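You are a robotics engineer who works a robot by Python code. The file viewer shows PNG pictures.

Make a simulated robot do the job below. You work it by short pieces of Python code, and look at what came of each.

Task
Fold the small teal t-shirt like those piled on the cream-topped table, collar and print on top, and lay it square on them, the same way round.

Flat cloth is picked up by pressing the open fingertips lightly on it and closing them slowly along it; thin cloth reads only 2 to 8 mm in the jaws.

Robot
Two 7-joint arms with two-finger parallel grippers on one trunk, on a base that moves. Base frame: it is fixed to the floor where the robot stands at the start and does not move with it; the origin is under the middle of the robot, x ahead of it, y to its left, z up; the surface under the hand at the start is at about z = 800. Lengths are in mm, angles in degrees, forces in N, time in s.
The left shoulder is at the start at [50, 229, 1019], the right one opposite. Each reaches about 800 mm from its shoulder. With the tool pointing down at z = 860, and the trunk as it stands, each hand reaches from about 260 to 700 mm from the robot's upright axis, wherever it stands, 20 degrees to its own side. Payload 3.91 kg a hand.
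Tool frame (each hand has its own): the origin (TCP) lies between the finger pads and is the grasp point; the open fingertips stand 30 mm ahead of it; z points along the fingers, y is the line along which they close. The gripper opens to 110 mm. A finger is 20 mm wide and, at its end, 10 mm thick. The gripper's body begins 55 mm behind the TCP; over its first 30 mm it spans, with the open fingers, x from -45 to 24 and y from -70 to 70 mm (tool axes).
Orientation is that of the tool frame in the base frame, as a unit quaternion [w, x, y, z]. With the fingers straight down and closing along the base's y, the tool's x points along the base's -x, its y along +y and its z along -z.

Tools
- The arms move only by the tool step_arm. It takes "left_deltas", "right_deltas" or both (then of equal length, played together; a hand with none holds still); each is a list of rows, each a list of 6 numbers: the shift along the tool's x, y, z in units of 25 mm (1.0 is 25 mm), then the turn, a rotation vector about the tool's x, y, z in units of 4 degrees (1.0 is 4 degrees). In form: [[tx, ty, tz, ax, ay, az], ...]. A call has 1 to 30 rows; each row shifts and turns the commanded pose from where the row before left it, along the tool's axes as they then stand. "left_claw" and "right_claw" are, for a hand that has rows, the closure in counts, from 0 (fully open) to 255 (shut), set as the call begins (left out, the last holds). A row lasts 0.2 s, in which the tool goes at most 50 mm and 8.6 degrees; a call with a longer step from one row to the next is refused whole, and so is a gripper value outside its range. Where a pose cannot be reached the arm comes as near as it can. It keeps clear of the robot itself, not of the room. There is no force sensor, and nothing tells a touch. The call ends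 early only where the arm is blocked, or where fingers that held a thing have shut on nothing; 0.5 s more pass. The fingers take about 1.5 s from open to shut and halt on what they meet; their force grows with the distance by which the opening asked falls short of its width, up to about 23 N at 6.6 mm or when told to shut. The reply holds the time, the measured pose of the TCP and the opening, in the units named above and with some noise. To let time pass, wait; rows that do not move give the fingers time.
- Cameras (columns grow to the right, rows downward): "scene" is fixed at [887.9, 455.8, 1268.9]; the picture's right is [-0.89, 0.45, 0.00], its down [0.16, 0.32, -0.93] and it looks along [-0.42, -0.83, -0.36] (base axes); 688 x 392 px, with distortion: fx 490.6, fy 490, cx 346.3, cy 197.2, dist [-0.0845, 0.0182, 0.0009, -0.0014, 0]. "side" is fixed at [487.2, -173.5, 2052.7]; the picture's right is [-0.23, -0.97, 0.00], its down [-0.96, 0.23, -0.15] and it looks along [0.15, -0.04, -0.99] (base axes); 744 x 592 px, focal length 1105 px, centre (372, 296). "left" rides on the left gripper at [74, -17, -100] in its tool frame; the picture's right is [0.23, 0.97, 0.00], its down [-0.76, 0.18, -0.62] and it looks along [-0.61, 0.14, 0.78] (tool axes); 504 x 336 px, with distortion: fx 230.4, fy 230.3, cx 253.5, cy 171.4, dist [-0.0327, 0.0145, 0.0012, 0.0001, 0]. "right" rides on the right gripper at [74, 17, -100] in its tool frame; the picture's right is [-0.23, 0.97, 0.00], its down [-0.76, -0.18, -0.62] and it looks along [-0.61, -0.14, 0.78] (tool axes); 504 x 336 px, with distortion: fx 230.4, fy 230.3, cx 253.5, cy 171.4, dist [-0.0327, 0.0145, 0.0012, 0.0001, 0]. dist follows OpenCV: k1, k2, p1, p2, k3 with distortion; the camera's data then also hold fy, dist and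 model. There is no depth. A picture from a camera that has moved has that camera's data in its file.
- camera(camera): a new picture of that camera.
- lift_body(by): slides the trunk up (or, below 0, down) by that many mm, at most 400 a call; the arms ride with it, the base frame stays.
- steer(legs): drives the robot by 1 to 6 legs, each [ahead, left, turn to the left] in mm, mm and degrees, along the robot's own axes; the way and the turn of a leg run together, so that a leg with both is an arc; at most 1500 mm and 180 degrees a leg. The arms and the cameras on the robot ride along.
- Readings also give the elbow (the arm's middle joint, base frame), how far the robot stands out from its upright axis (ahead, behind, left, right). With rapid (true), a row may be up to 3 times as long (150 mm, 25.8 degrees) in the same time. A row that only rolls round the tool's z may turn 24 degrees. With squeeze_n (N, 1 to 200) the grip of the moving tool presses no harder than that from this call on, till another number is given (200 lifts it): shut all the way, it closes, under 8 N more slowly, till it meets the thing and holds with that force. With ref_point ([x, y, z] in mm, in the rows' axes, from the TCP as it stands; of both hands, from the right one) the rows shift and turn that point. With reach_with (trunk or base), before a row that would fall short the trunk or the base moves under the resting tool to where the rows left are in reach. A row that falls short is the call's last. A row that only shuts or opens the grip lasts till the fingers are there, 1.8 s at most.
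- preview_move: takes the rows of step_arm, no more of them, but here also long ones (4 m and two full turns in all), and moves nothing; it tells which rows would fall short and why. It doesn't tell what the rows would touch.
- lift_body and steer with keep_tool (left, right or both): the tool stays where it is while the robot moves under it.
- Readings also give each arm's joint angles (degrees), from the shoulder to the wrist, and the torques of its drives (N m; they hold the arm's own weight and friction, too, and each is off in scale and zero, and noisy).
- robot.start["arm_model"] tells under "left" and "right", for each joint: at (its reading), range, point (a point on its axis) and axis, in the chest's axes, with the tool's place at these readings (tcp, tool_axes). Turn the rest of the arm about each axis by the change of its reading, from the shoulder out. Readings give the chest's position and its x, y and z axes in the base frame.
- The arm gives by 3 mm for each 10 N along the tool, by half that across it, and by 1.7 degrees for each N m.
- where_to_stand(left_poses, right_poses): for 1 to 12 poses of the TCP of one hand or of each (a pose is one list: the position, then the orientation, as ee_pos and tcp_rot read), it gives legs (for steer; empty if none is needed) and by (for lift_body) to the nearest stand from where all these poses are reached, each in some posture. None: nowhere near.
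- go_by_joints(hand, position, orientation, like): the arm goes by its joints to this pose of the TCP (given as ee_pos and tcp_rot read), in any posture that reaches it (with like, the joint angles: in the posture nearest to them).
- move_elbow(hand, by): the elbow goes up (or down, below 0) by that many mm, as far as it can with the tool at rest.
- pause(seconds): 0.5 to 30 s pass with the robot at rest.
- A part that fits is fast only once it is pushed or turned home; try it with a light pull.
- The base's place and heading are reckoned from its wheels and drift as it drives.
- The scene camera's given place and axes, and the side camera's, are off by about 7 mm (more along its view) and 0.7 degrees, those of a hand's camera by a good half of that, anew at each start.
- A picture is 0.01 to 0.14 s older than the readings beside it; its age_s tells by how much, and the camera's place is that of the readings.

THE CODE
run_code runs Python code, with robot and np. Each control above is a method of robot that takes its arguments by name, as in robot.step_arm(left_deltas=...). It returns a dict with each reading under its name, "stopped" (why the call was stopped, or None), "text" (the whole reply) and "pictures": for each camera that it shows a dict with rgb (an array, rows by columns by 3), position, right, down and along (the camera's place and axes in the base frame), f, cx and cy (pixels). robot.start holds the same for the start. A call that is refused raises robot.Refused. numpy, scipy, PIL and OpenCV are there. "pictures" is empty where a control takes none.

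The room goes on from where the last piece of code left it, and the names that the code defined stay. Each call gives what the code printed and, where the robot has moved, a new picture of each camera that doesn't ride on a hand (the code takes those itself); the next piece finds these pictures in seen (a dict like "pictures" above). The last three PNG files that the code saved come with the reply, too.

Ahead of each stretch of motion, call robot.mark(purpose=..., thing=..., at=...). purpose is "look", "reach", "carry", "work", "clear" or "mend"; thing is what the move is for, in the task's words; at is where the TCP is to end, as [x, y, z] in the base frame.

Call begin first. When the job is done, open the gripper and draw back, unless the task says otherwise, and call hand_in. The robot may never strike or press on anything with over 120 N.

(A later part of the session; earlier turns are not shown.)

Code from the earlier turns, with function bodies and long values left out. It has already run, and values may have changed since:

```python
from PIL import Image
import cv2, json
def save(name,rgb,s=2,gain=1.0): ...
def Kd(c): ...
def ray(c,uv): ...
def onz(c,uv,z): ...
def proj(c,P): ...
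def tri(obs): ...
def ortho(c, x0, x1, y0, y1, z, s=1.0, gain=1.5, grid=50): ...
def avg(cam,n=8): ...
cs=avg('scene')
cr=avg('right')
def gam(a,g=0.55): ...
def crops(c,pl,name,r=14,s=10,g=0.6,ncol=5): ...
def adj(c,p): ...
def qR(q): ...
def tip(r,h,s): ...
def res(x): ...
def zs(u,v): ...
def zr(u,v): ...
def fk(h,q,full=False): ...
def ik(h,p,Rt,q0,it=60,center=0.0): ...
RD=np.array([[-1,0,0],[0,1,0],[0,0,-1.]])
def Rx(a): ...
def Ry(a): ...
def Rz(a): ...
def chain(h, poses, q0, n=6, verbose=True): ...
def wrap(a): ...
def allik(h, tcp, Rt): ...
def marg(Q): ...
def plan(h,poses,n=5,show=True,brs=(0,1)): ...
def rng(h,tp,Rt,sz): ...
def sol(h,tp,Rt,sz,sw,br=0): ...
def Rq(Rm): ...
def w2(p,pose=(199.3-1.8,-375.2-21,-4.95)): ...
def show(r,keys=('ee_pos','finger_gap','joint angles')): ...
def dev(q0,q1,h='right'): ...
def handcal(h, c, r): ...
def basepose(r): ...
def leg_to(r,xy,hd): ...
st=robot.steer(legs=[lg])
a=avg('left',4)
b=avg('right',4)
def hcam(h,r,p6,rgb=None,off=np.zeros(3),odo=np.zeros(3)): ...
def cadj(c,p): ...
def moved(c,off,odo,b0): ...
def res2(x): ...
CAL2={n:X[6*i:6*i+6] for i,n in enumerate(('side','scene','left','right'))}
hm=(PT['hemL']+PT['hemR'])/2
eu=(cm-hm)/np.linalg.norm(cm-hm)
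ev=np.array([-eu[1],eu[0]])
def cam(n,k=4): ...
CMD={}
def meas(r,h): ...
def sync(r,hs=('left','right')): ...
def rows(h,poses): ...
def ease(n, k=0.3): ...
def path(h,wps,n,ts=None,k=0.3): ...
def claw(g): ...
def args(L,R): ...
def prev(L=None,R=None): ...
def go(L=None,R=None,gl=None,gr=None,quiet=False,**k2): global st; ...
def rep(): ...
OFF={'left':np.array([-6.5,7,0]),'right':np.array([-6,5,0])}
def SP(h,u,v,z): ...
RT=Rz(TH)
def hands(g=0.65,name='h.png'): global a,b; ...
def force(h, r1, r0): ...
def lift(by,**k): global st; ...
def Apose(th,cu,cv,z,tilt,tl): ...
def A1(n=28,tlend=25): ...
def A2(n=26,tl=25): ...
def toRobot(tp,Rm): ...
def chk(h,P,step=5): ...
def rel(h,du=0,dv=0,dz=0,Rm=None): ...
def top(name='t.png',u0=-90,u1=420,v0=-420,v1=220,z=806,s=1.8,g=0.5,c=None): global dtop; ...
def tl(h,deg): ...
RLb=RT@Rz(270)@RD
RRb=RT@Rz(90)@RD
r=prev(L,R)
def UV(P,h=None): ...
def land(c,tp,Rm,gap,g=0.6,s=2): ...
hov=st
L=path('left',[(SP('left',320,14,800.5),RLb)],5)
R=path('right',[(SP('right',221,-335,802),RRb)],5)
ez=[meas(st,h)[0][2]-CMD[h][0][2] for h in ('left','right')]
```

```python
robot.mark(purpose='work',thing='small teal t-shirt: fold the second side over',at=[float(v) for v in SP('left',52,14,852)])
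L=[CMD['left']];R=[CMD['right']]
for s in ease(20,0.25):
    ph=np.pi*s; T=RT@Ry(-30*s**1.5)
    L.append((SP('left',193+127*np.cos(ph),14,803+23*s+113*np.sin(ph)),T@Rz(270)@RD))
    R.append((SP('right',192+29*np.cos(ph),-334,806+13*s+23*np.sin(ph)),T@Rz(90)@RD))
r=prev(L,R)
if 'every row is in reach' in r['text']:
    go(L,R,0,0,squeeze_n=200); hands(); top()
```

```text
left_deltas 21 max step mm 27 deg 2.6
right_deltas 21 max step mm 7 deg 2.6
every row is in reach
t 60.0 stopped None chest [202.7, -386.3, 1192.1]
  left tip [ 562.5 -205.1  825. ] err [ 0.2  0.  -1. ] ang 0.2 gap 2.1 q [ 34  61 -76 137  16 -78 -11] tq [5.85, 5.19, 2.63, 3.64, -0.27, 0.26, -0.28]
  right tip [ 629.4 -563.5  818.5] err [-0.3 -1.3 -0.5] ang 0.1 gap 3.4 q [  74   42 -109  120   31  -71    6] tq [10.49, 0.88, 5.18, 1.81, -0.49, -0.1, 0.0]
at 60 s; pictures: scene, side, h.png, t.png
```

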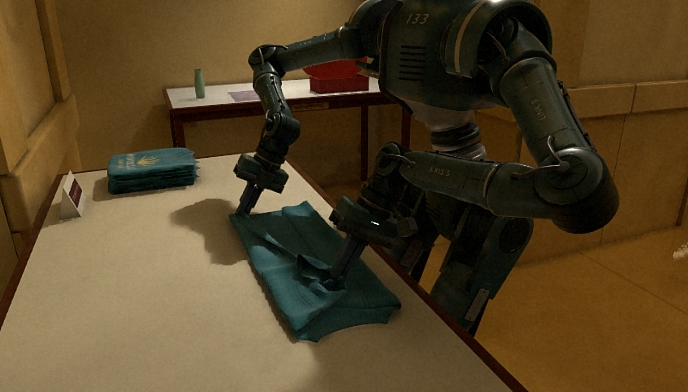

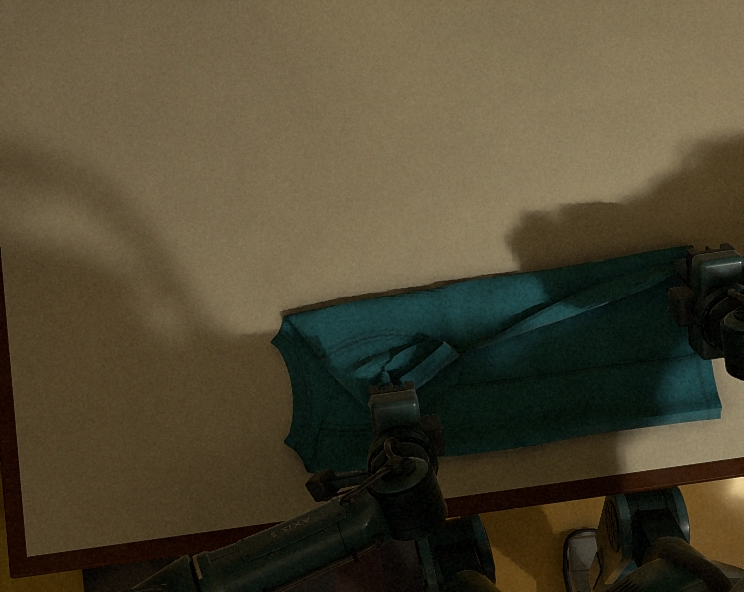

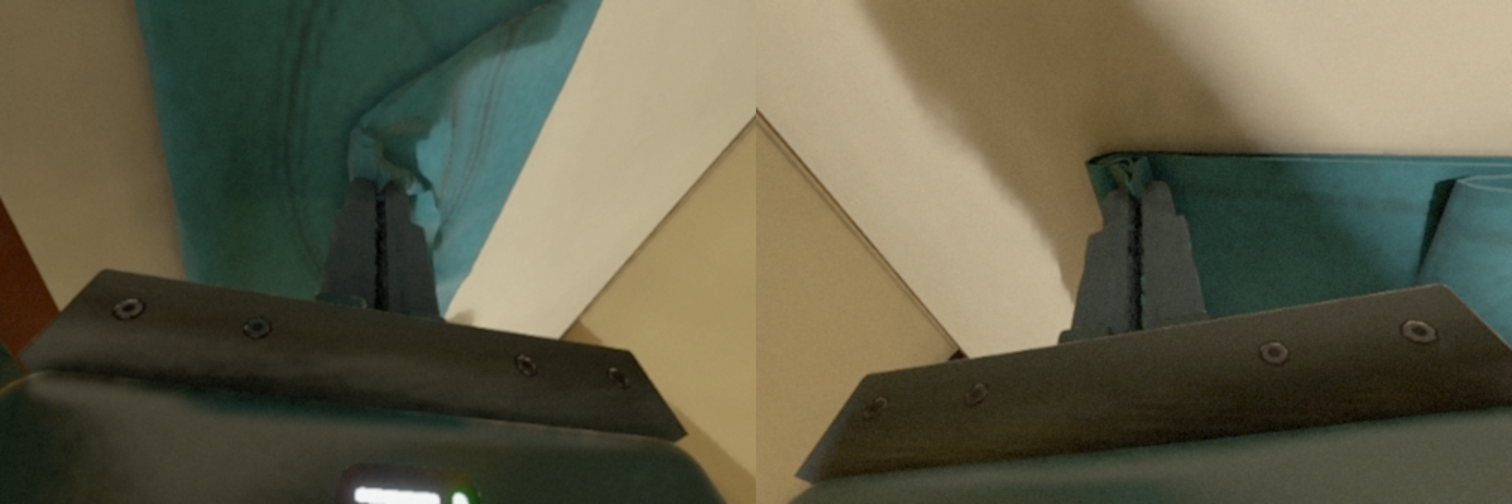

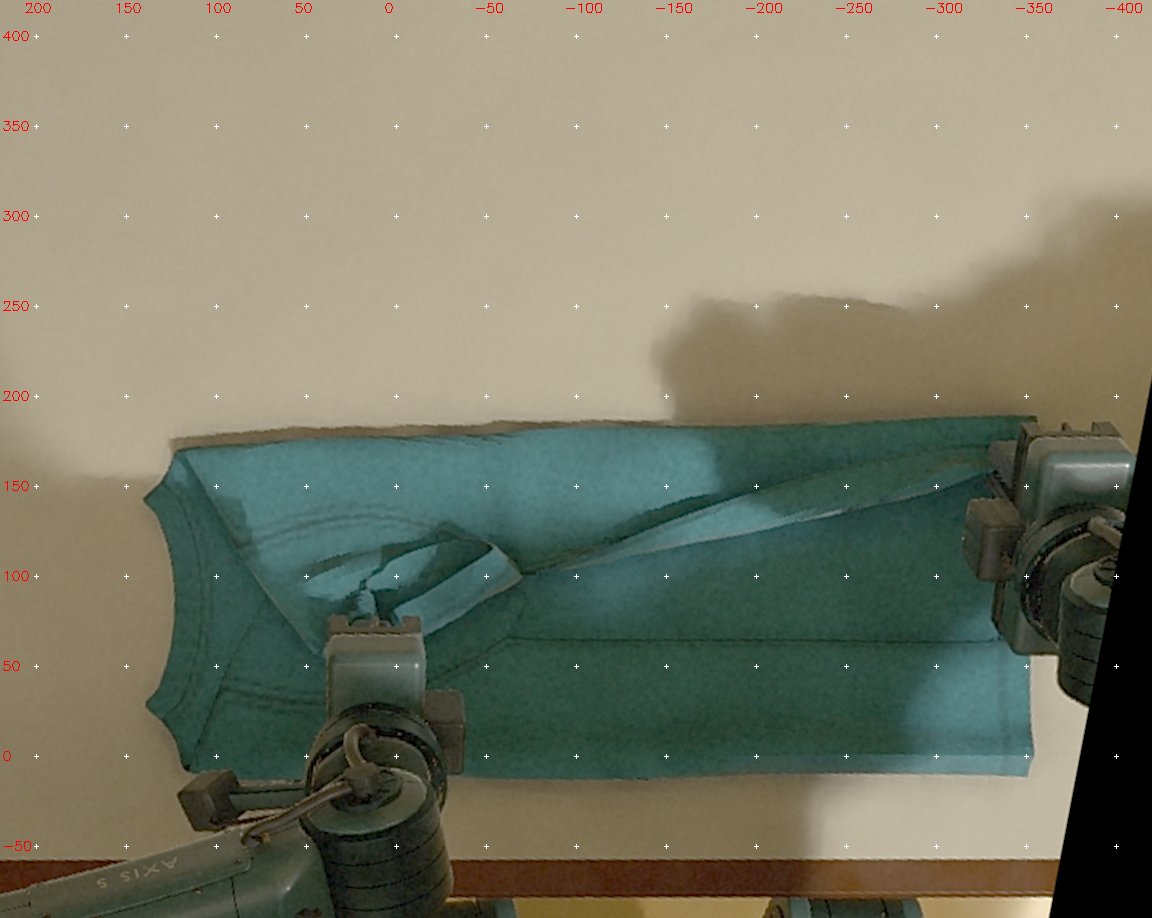

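```python
s1=cam('scene',10)
save('a.png',gam(s1['rgb'][190:350,215:415],0.5),6)
top('t.png',-30,210,-200,160,812,3.2,0.45,c=cam('side',12))
save('b.png',gam(a['rgb'][0:230,90:420],0.55),3.5)
```

```text
at 60 s; pictures: a.png, t.png, b.png
```

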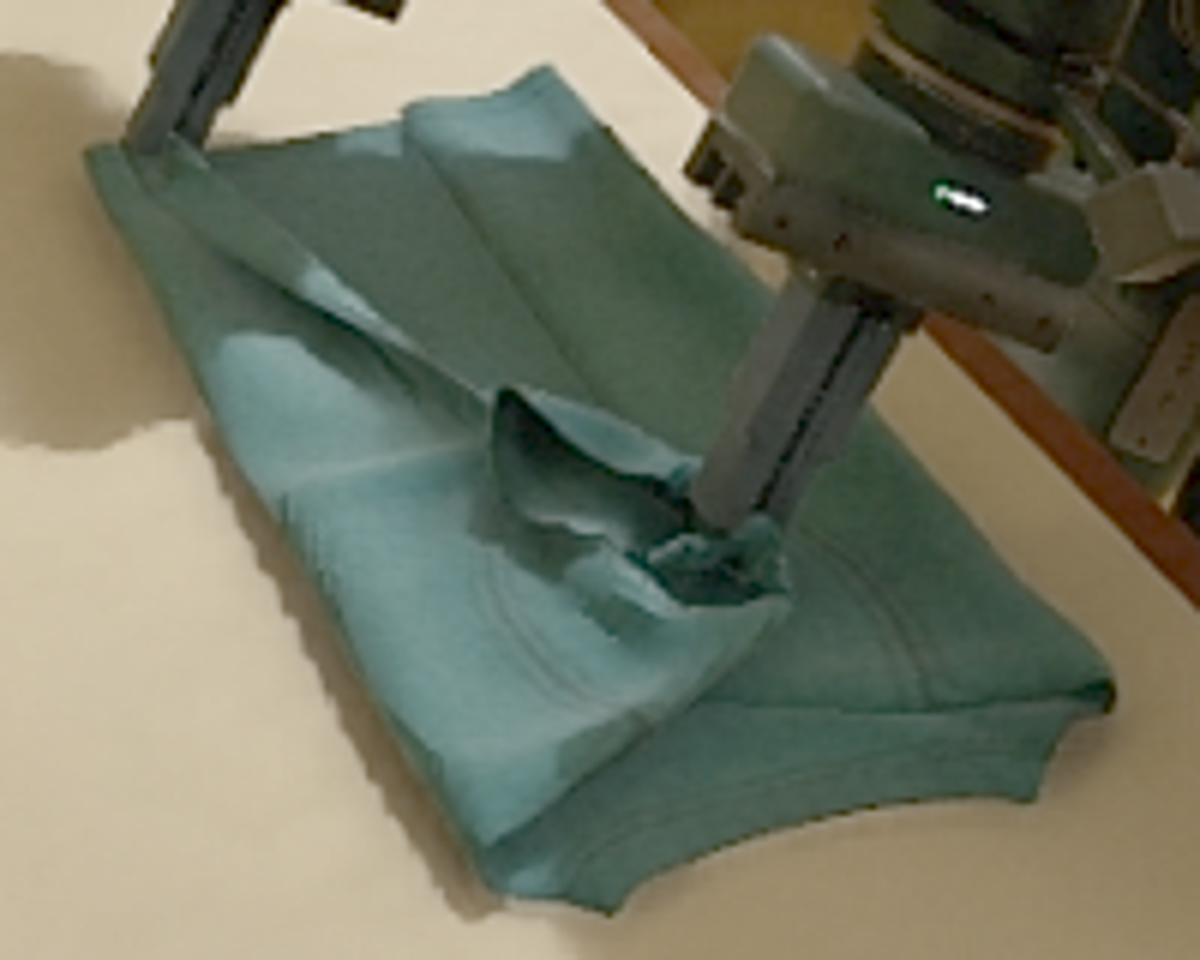

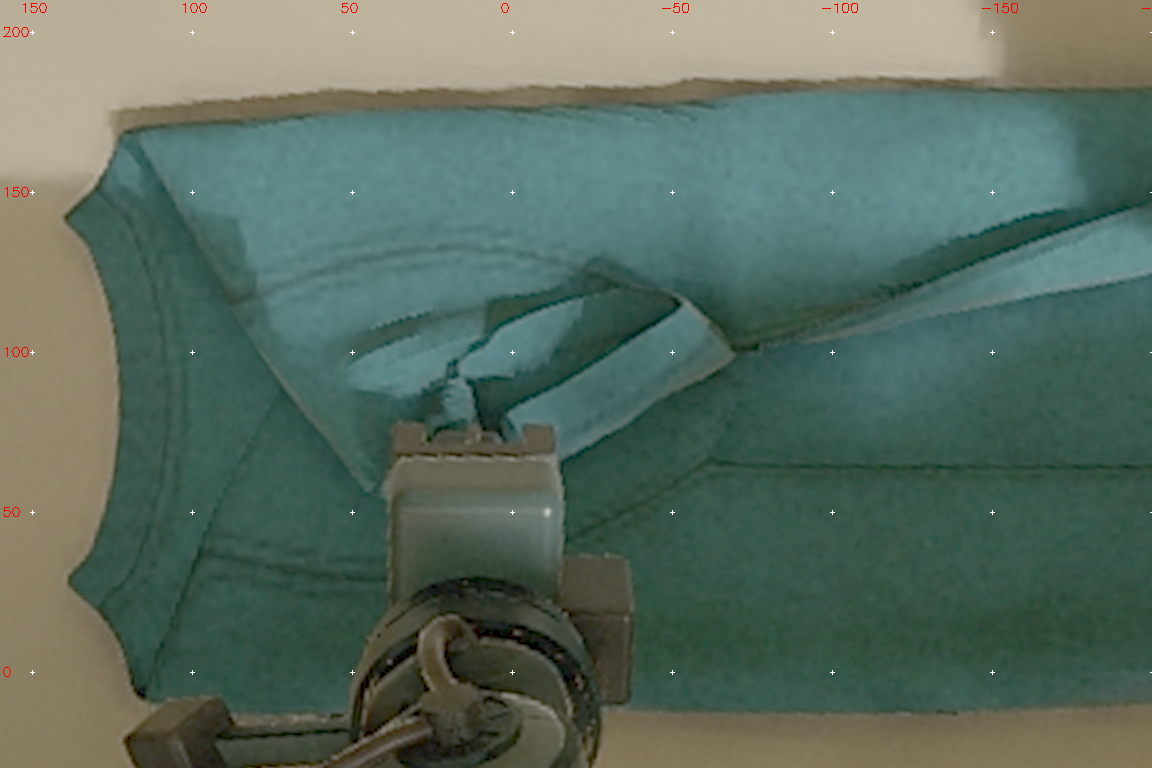

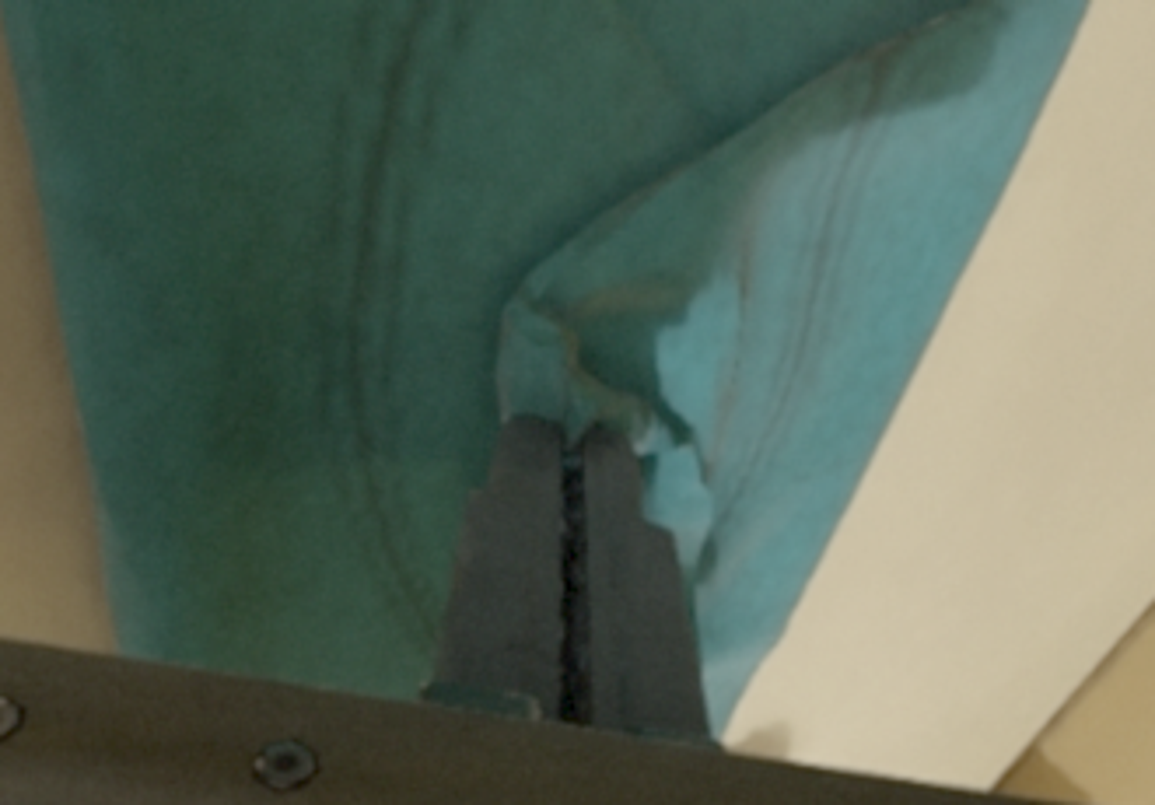

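```python
L=path('left',[(SP('left',38,12,826),RT@Ry(-30)@Rz(270)@RD)],6)
R=path('right',[(SP('right',160,-334,819),RT@Ry(-22)@Rz(90)@RD)],6)
r=prev(L,R)
def look(box=(190,350,215,415),tb=(-50,220,-380,160),z=812):
    global s1
    s1=cam('scene',8); save('a.png',gam(s1['rgb'][box[0]:box[1],box[2]:box[3]],0.5),5)
    top('t.png',*tb,z,2.4,0.45,c=cam('side',10)); hands()
if 'every row is in reach' in r['text']:
    go(L,R); look()
```

```text
left_deltas 6 max step mm 6 deg 0.0
right_deltas 6 max step mm 0 deg 1.8
every row is in reach
t 61.8 stopped None chest [202.7, -386.4, 1192.1]
  left tip [ 534.2 -204.7  825.2] err [-0.   0.1 -0.8] ang 0.1 gap 2.1 q [ 31  62 -78 142  12 -79  -9] tq [5.49, 6.1, 2.16, 3.8, -0.25, 0.13, -0.29]
  right tip [ 625.9 -562.9  818.8] err [-0.8 -0.9 -0.2] ang 0.4 gap 3.4 q [  76   42 -108  116   44  -70    0] tq [11.13, 0.73, 5.57, 1.39, -0.31, 0.02, -0.01]
at 62 s; pictures: scene, side, a.png, t.png, h.png
```

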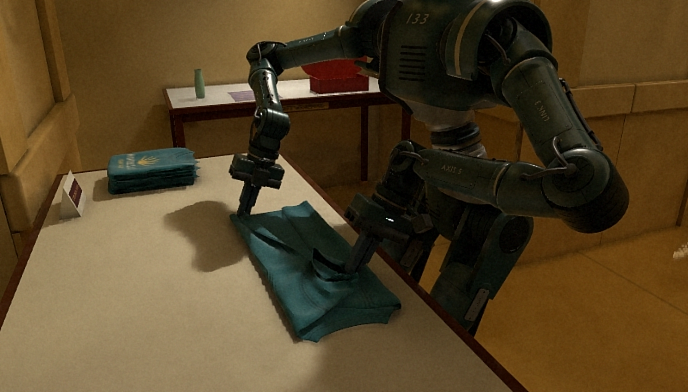

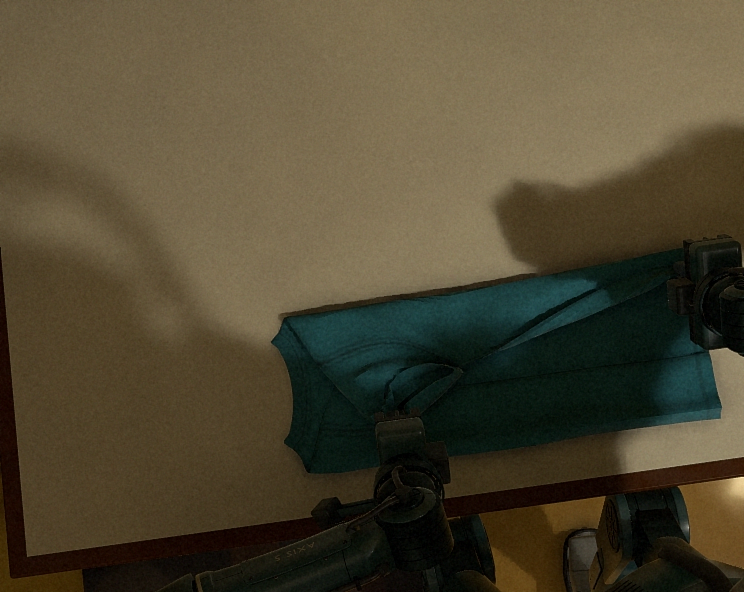

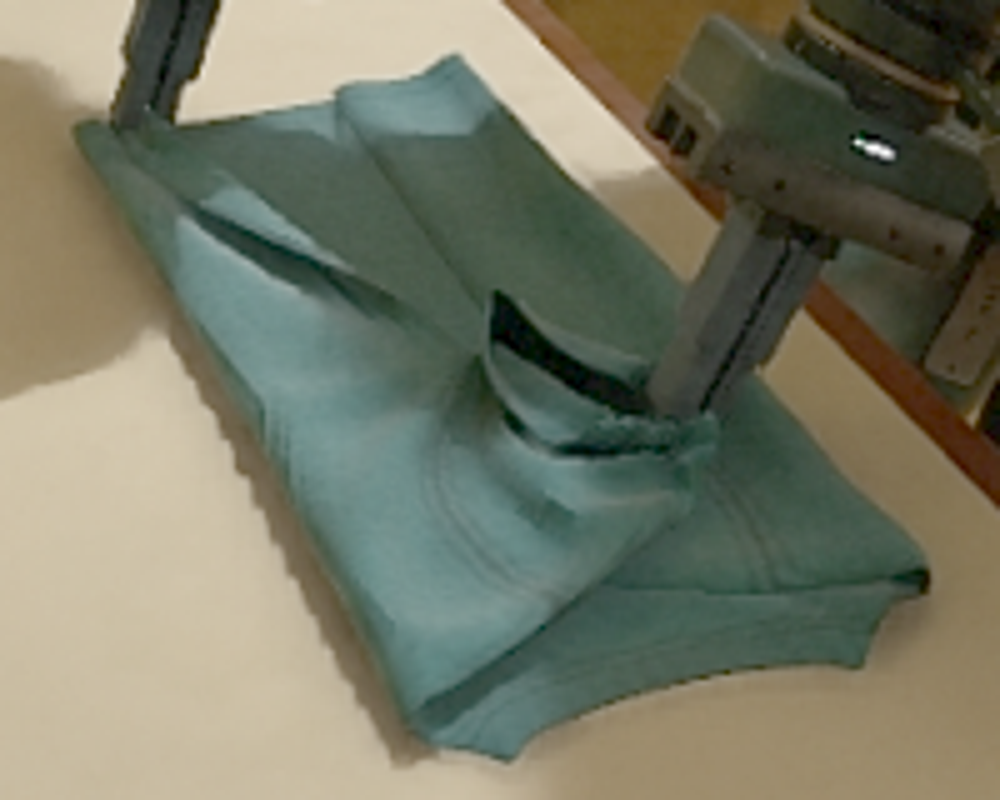

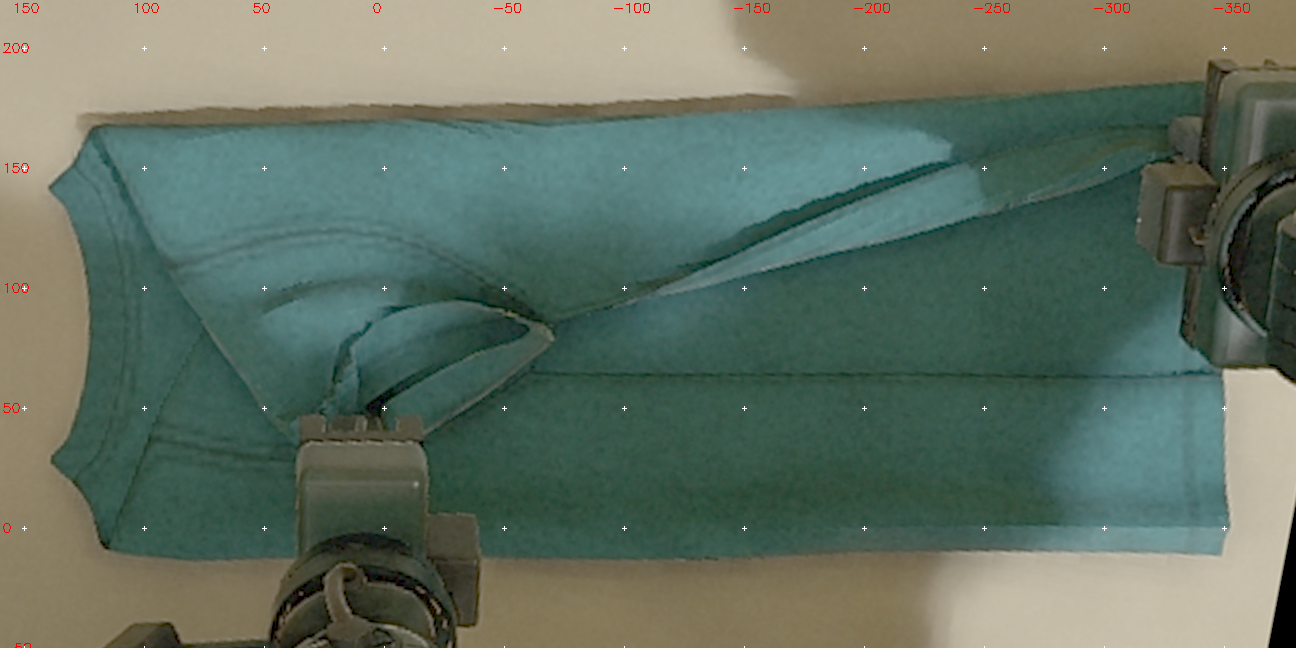

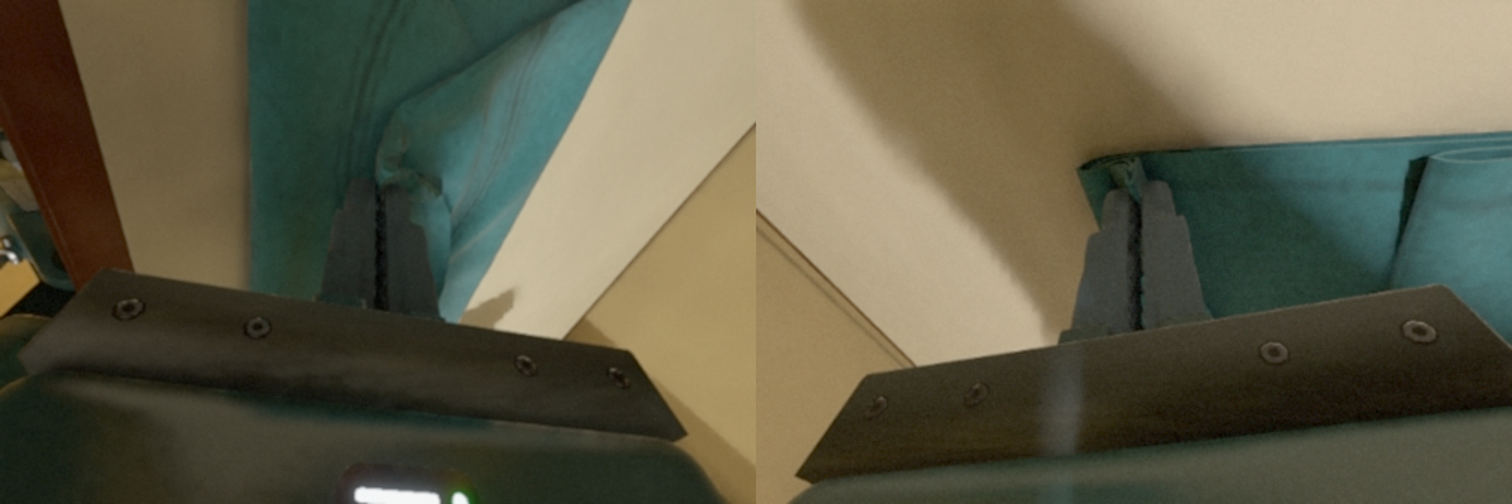

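```python
csA=adj(cs,CAL2['scene']); crA=cadj(cr,CAL2['right'])
for nm,p,q in (('low tip',(1048,413),(545,138)),('low corner',(985,495),(703,163)),('top left tip',(1035,270),(400,235)),('2nd tip',(1052,328),(410,183)),('top right tip',(997,172),(75,285)),('sun',(415,275),(578,578))):
    P,e=tri([(csA,zs(*p)),(crA,zr(*q))]); print(nm,P,e,UV(P))
print('bottom edge',UV(onz(csA,[zs(985,495),zs(600,545),zs(190,597)],803)))
print('bottom edge r',UV(onz(crA,[zr(703,163),zr(828,315)],803)))
print('right sil',[UV(onz(crA,[zr(5,360),zr(200,520),zr(480,700)],z)).tolist() for z in (845,850)])
pl=s1 if False else cam('scene',20)
save('a.png',gam(pl['rgb'][140:200,100:205],0.55),11)
```

```text
low tip [ 662.6 -894.4  809. ] [1.5, 1.5] [[ 217.7 -657.7]]
low corner [ 688.4 -862.1  801.2] [0.4, 0.4] [[ 240.6 -623.3]]
top left tip [ 658.7 -913.   845.9] [1.0, 1.0] [[ 215.3 -676.6]]
2nd tip [ 654.8 -921.7  826.2] [0.1, 0.1] [[ 212.2 -685.7]]
top right tip [  650.4 -1016.7   848.4] [1.4, 1.4] [[ 215.9 -780.6]]
sun [ 819.9 -984.2  851.4] [1.3, 1.3] [[ 382.1 -733.8]]
bottom edge [[ 240.8 -617.1]
 [ 341.9 -618.7]
 [ 445.7 -621.7]]
bottom edge r [[ 239.5 -621.6]
 [ 316.6 -627.1]]
right sil [[[250.83141906957033, -840.7462529501281], [340.5991244863501, -850.6137666944531], [465.77384314609304, -840.4882498588355]], [[245.35423114595454, -830.7471752588823], [333.9758203010236, -840.4887047429156], [457.55236086381177, -830.4924662424145]]]
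at 62 s; pictures: a.png
```

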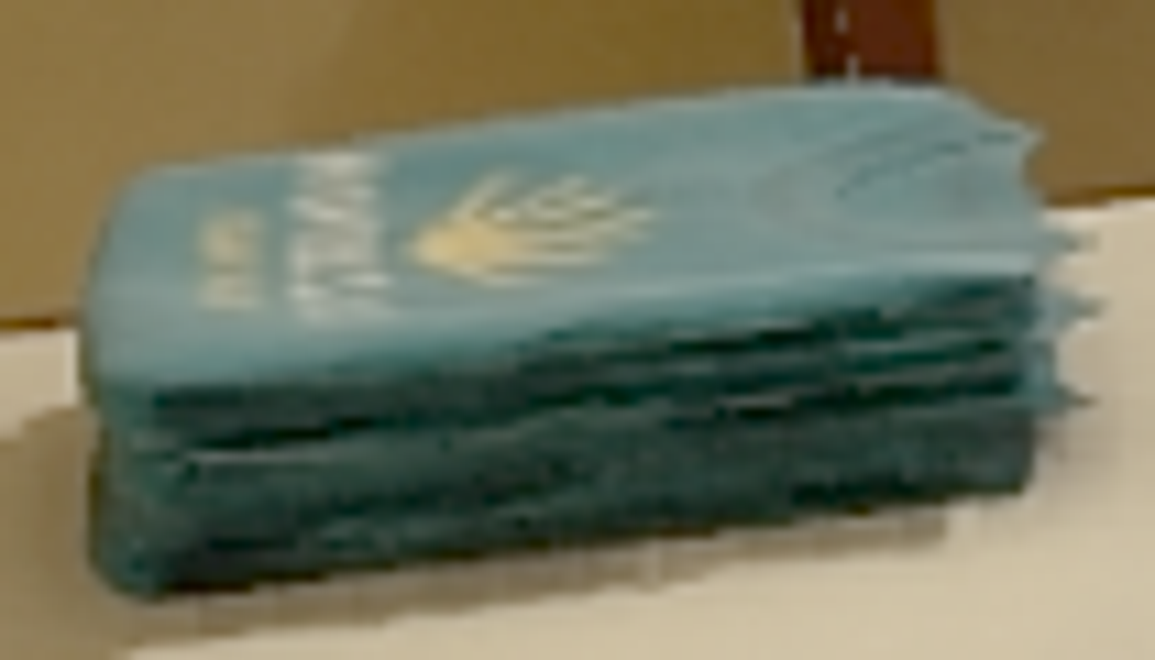

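```python
robot.mark(purpose='mend',thing='small teal t-shirt: second side fold lies 20 mm too far in',at=[float(v) for v in SP('left',80,14,852)])
def BL(u,z,t,v=14): return (SP('left',u,v,z),RT@Ry(-t)@Rz(270)@RD)
def BR(u,z,t,v=-334): return (SP('right',u,v,z),RT@Ry(-t)@Rz(90)@RD)
ts=[0,0.3,0.58,0.82,1]
L=path('left',[BL(90,890,22),BL(172,918,10),BL(225,897,3),BL(250,868,0)],15,ts)
R=path('right',[BR(172,826,16),BR(188,830,8),BR(199,827,3),BR(207,821,0)],15,ts)
r=prev(L,R)
if 'every row is in reach' in r['text']:
    go(L,R); look(tb=(-50,300,-380,160))
```

```text
left_deltas 15 max step mm 33 deg 3.9
right_deltas 15 max step mm 7 deg 2.6
every row is in reach
t 65.0 stopped None chest [202.5, -386.5, 1193.3]
  left tip [ 746.1 -220.   867.3] err [ 0.5  0.9 -0.7] ang 0.5 gap 2.1 q [ 63  33 -66  80  66 -93 -50] tq [13.62, 2.57, 4.3, 2.6, 0.07, 0.17, -0.22]
  right tip [ 672.6 -566.7  820.8] err [-1.  -0.8 -0.2] ang 0.2 gap 3.4 q [  79   33 -102   89   80  -72  -30] tq [13.11, 1.19, 5.86, 0.97, -0.14, 0.02, 0.05]
at 65 s; pictures: scene, side, a.png, t.png, h.png
```

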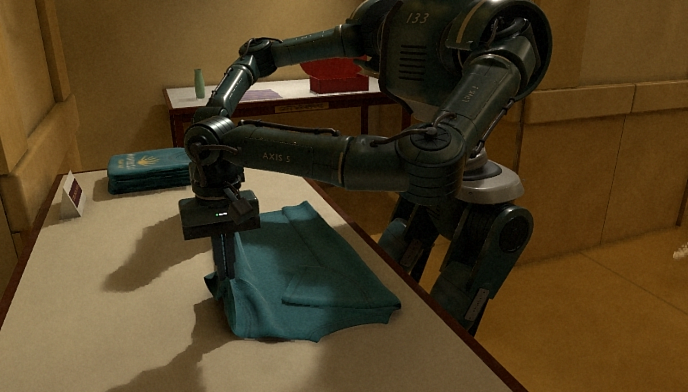

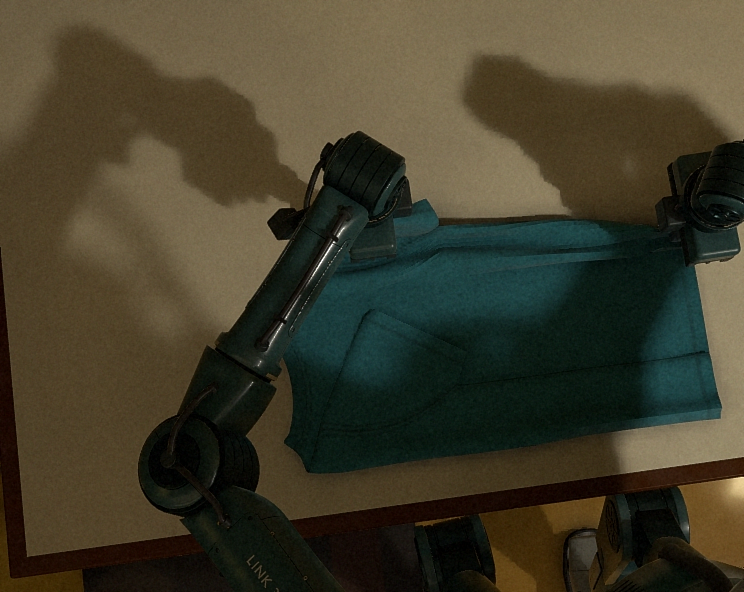

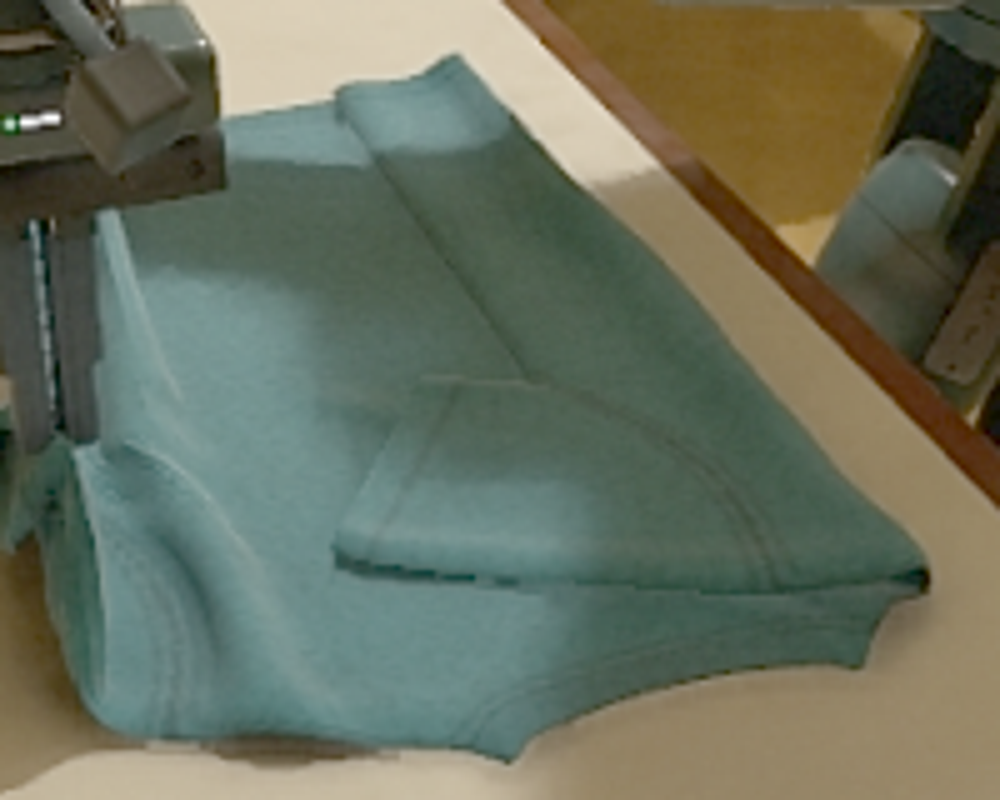

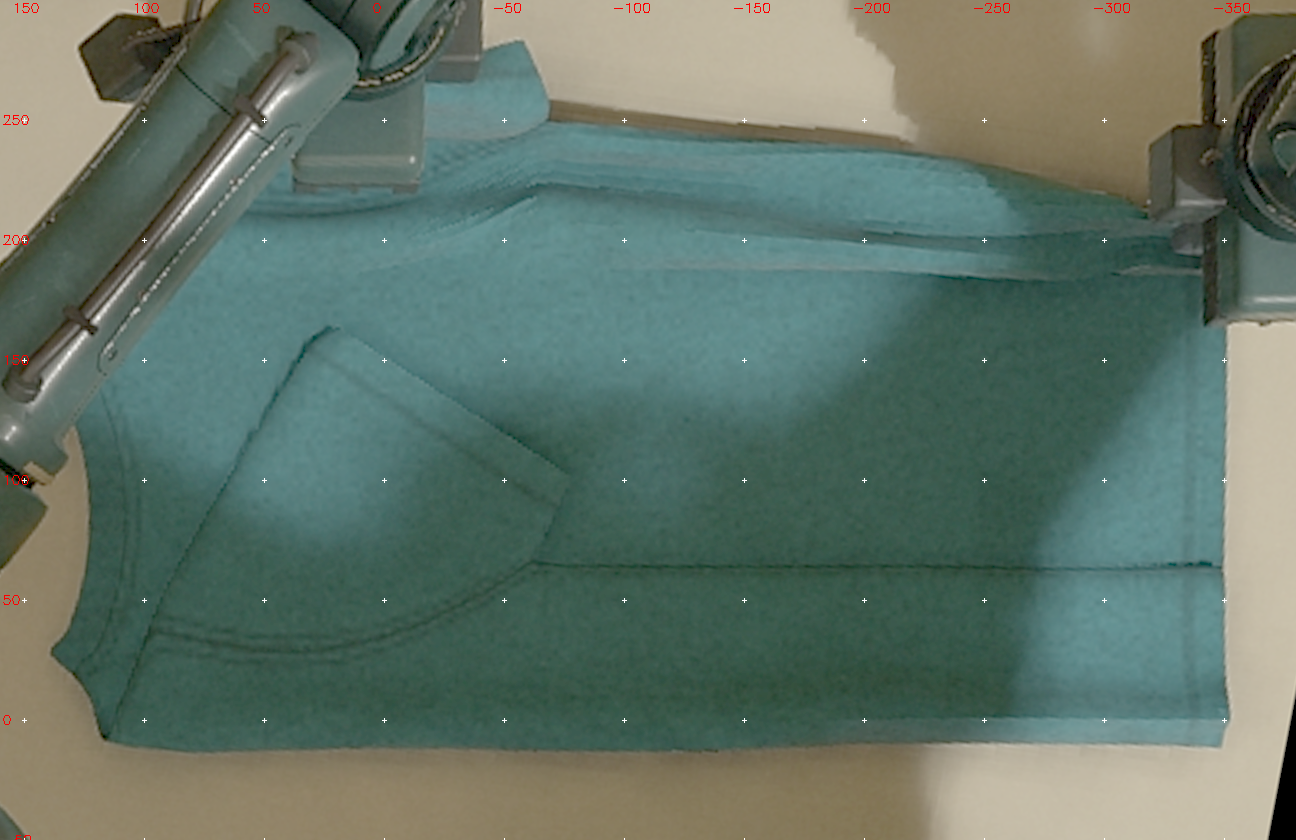

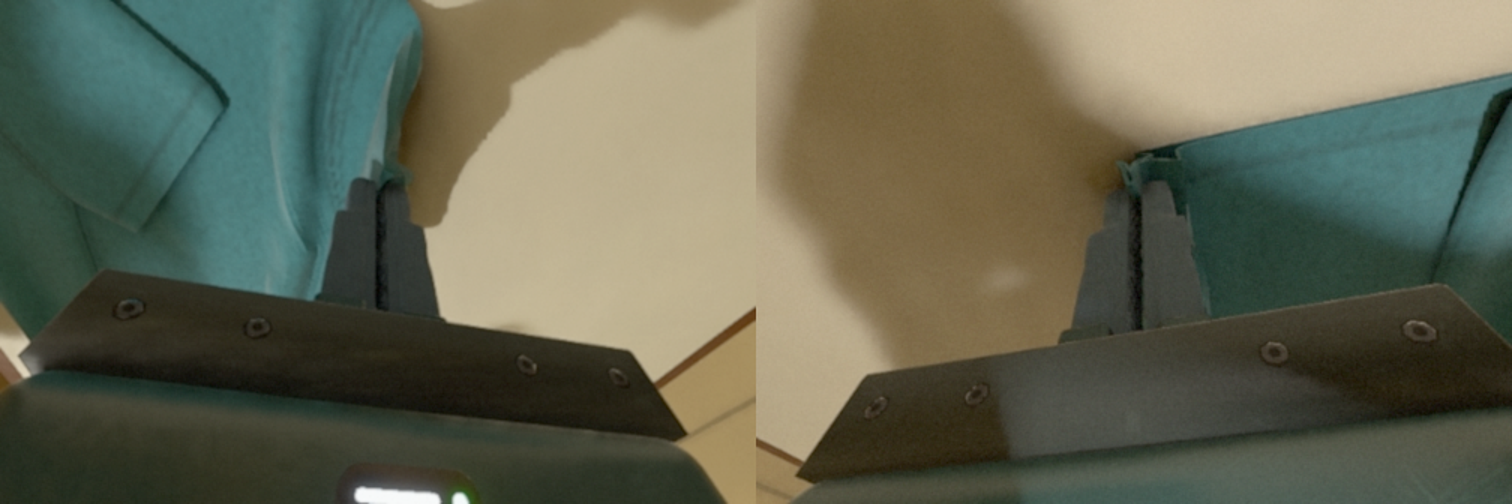

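```python
ts=[0,0.3,0.6,0.83,1]
L=path('left',[BL(203,878,10),BL(155,868,24),BL(118,848,34),BL(95,830,38)],13,ts)
R=path('right',[BR(194,825,8),BR(182,824,18),BR(173,821,26),BR(167,819,30)],13,ts)
r=prev(L,R)
if 'every row is in reach' in r['text']:
    go(L,R); look()
```

```text
left_deltas 13 max step mm 22 deg 4.9
right_deltas 13 max step mm 6 deg 3.7
every row is in reach
t 68.3 stopped None chest [202.5, -386.4, 1193.8]
  left tip [ 590.6 -207.3  829.2] err [-0.5  0.4 -0.8] ang 0.4 gap 2.1 q [ 33  60 -77 135   7 -74  -9] tq [6.79, 5.84, 2.92, 4.06, -0.35, 0.18, -0.3]
  right tip [ 633.  -563.1  818.1] err [-0.8 -0.6 -0.9] ang 0.1 gap 3.4 q [  74   42 -110  119   32  -70    6] tq [10.32, 0.83, 5.05, 1.71, -0.55, -0.12, 0.06]
at 79 s; pictures: scene, side, a.png, t.png, h.png
```

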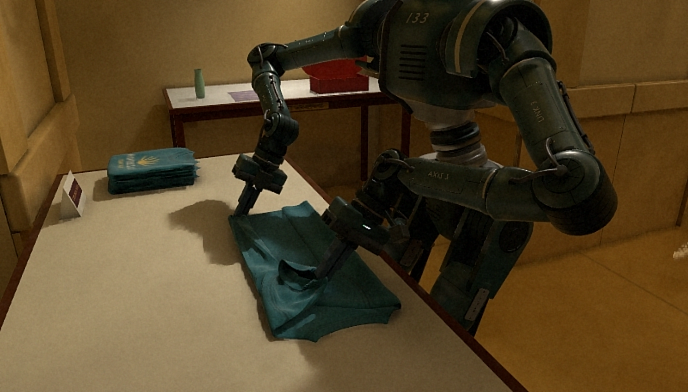

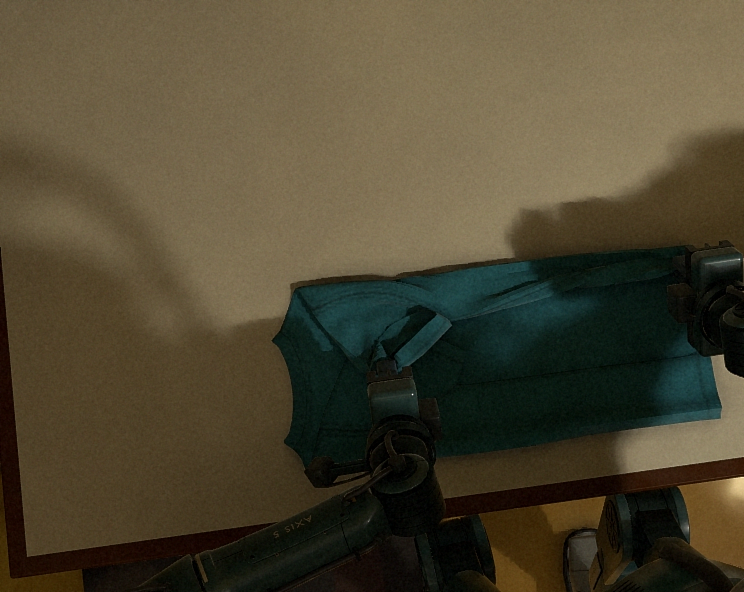

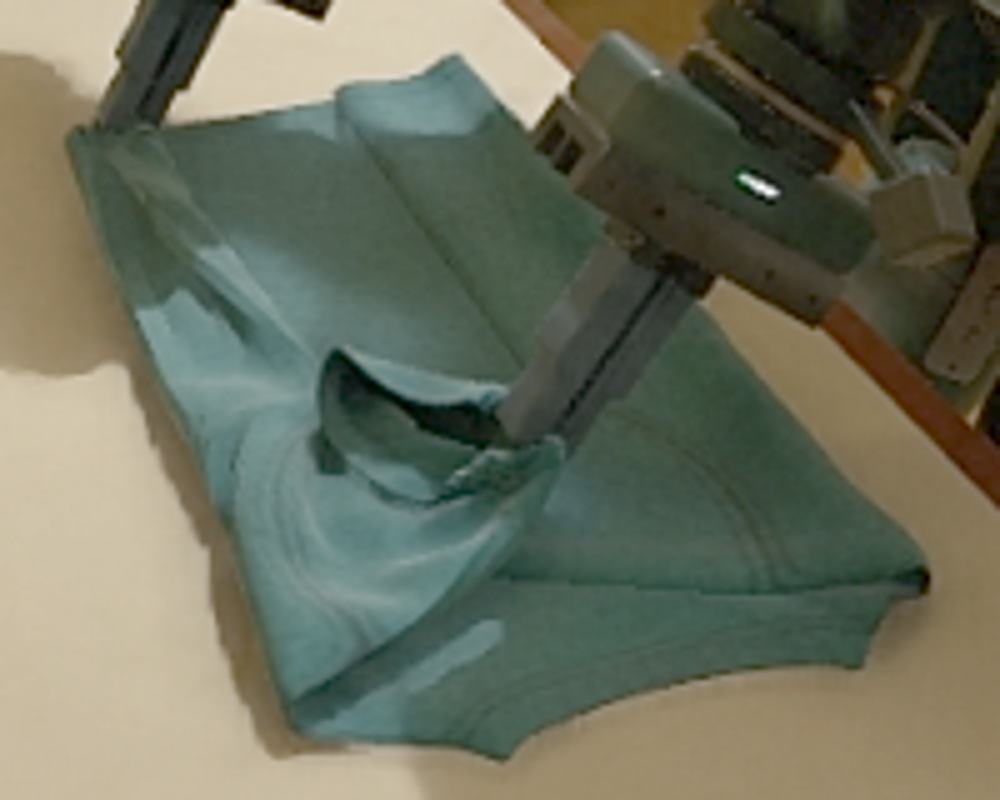

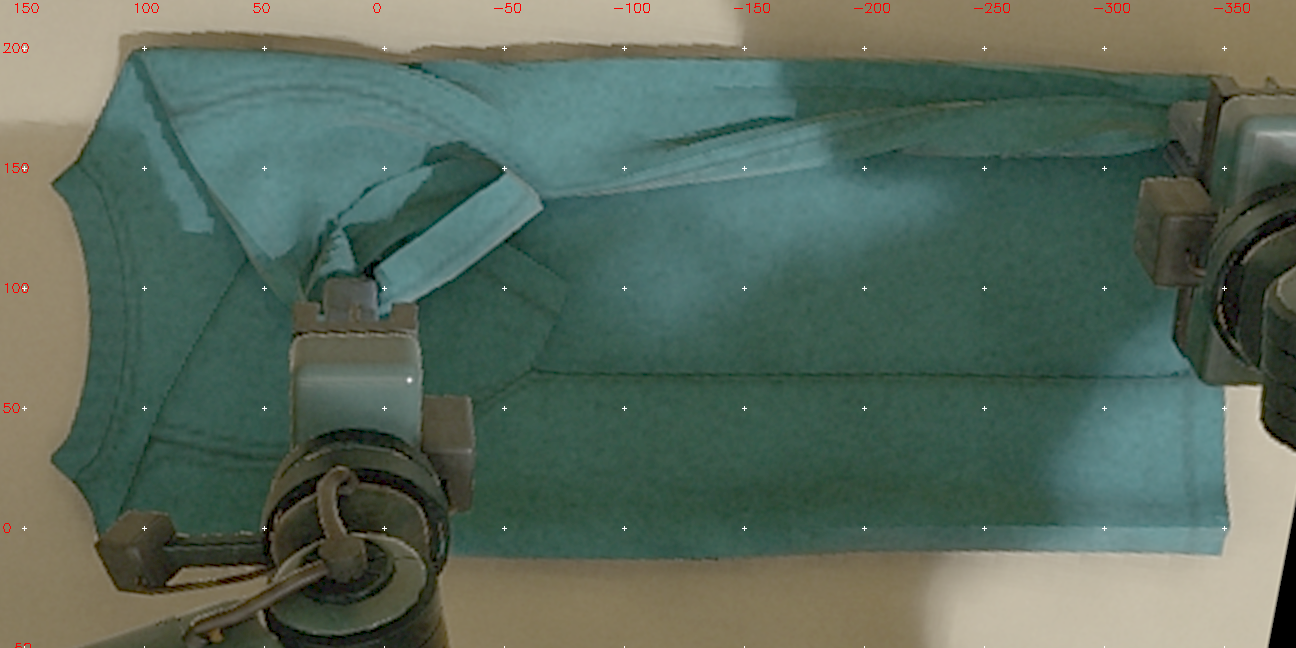

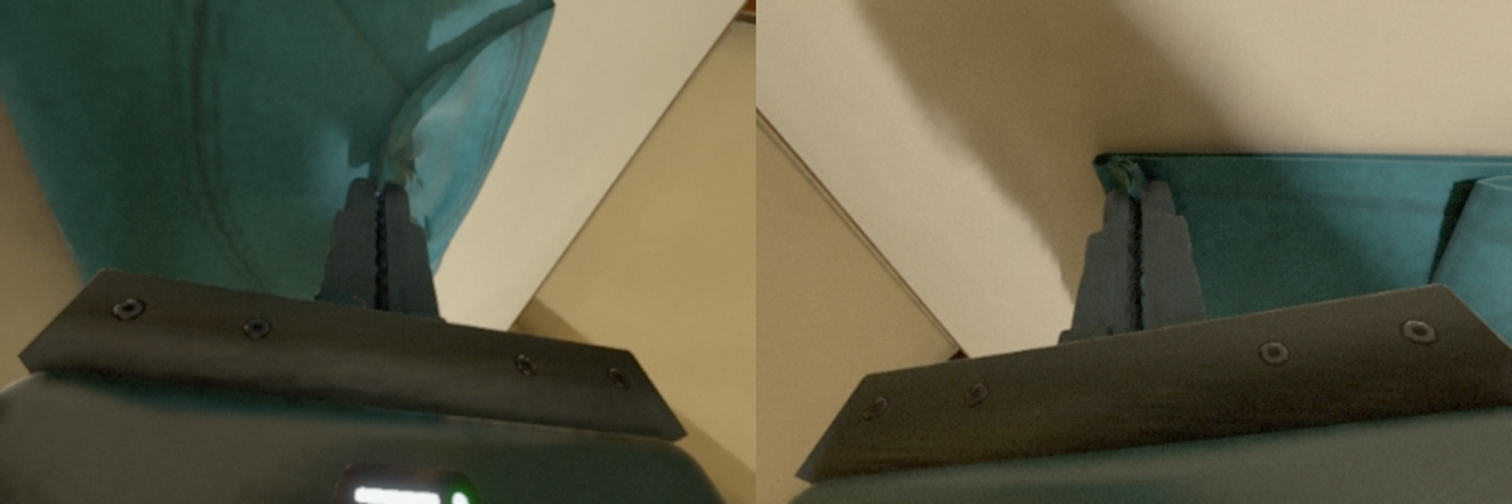

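```python
L=path('left',[BL(83,828,28)],4); R=path('right',[BR(163,819,18)],4)
go(L,R)
robot.mark(purpose='work',thing='small teal t-shirt: let go and smooth the second side flat',at=[float(v) for v in SP('left',20,0,855)])
L=path('left',[BL(72,828,12)],4); R=path('right',[BR(154,818,5)],4)
go(L,R,20,20); look()
```

```text
t 82.3 stopped None chest [202.4, -386.5, 1193.8]
  left tip [ 579.4 -206.6  827.8] err [ 0.2 -0.  -0.2] ang 0.3 gap 2.1 q [ 37  60 -74 134  23 -77 -14] tq [6.71, 5.51, 2.89, 3.37, -0.18, 0.13, -0.3]
  right tip [ 629.2 -563.1  818.3] err [-0.6 -1.  -0.7] ang 0.3 gap 3.4 q [  78   41 -108  114   51  -68   -4] tq [11.65, 0.66, 5.43, 1.37, -0.22, -0.13, 0.02]
t 83.8 stopped None chest [202.4, -386.4, 1193.8]
  left tip [ 567.7 -205.9  827.6] err [-0.5 -0.2 -0.4] ang 0.3 gap 20.3 q [ 43  57 -71 129  46 -84 -22] tq [8.15, 4.49, 3.27, 2.68, 0.04, 0.07, -0.29]
  right tip [ 619.5 -562.1  818.3] err [-1.2 -0.7  0.3] ang 0.4 gap 19.5 q [  79   39 -106  106   69  -70  -16] tq [12.02, 0.96, 5.5, 1.48, -0.23, 0.03, 0.09]
at 84 s; pictures: scene, side, a.png, t.png, h.png
```

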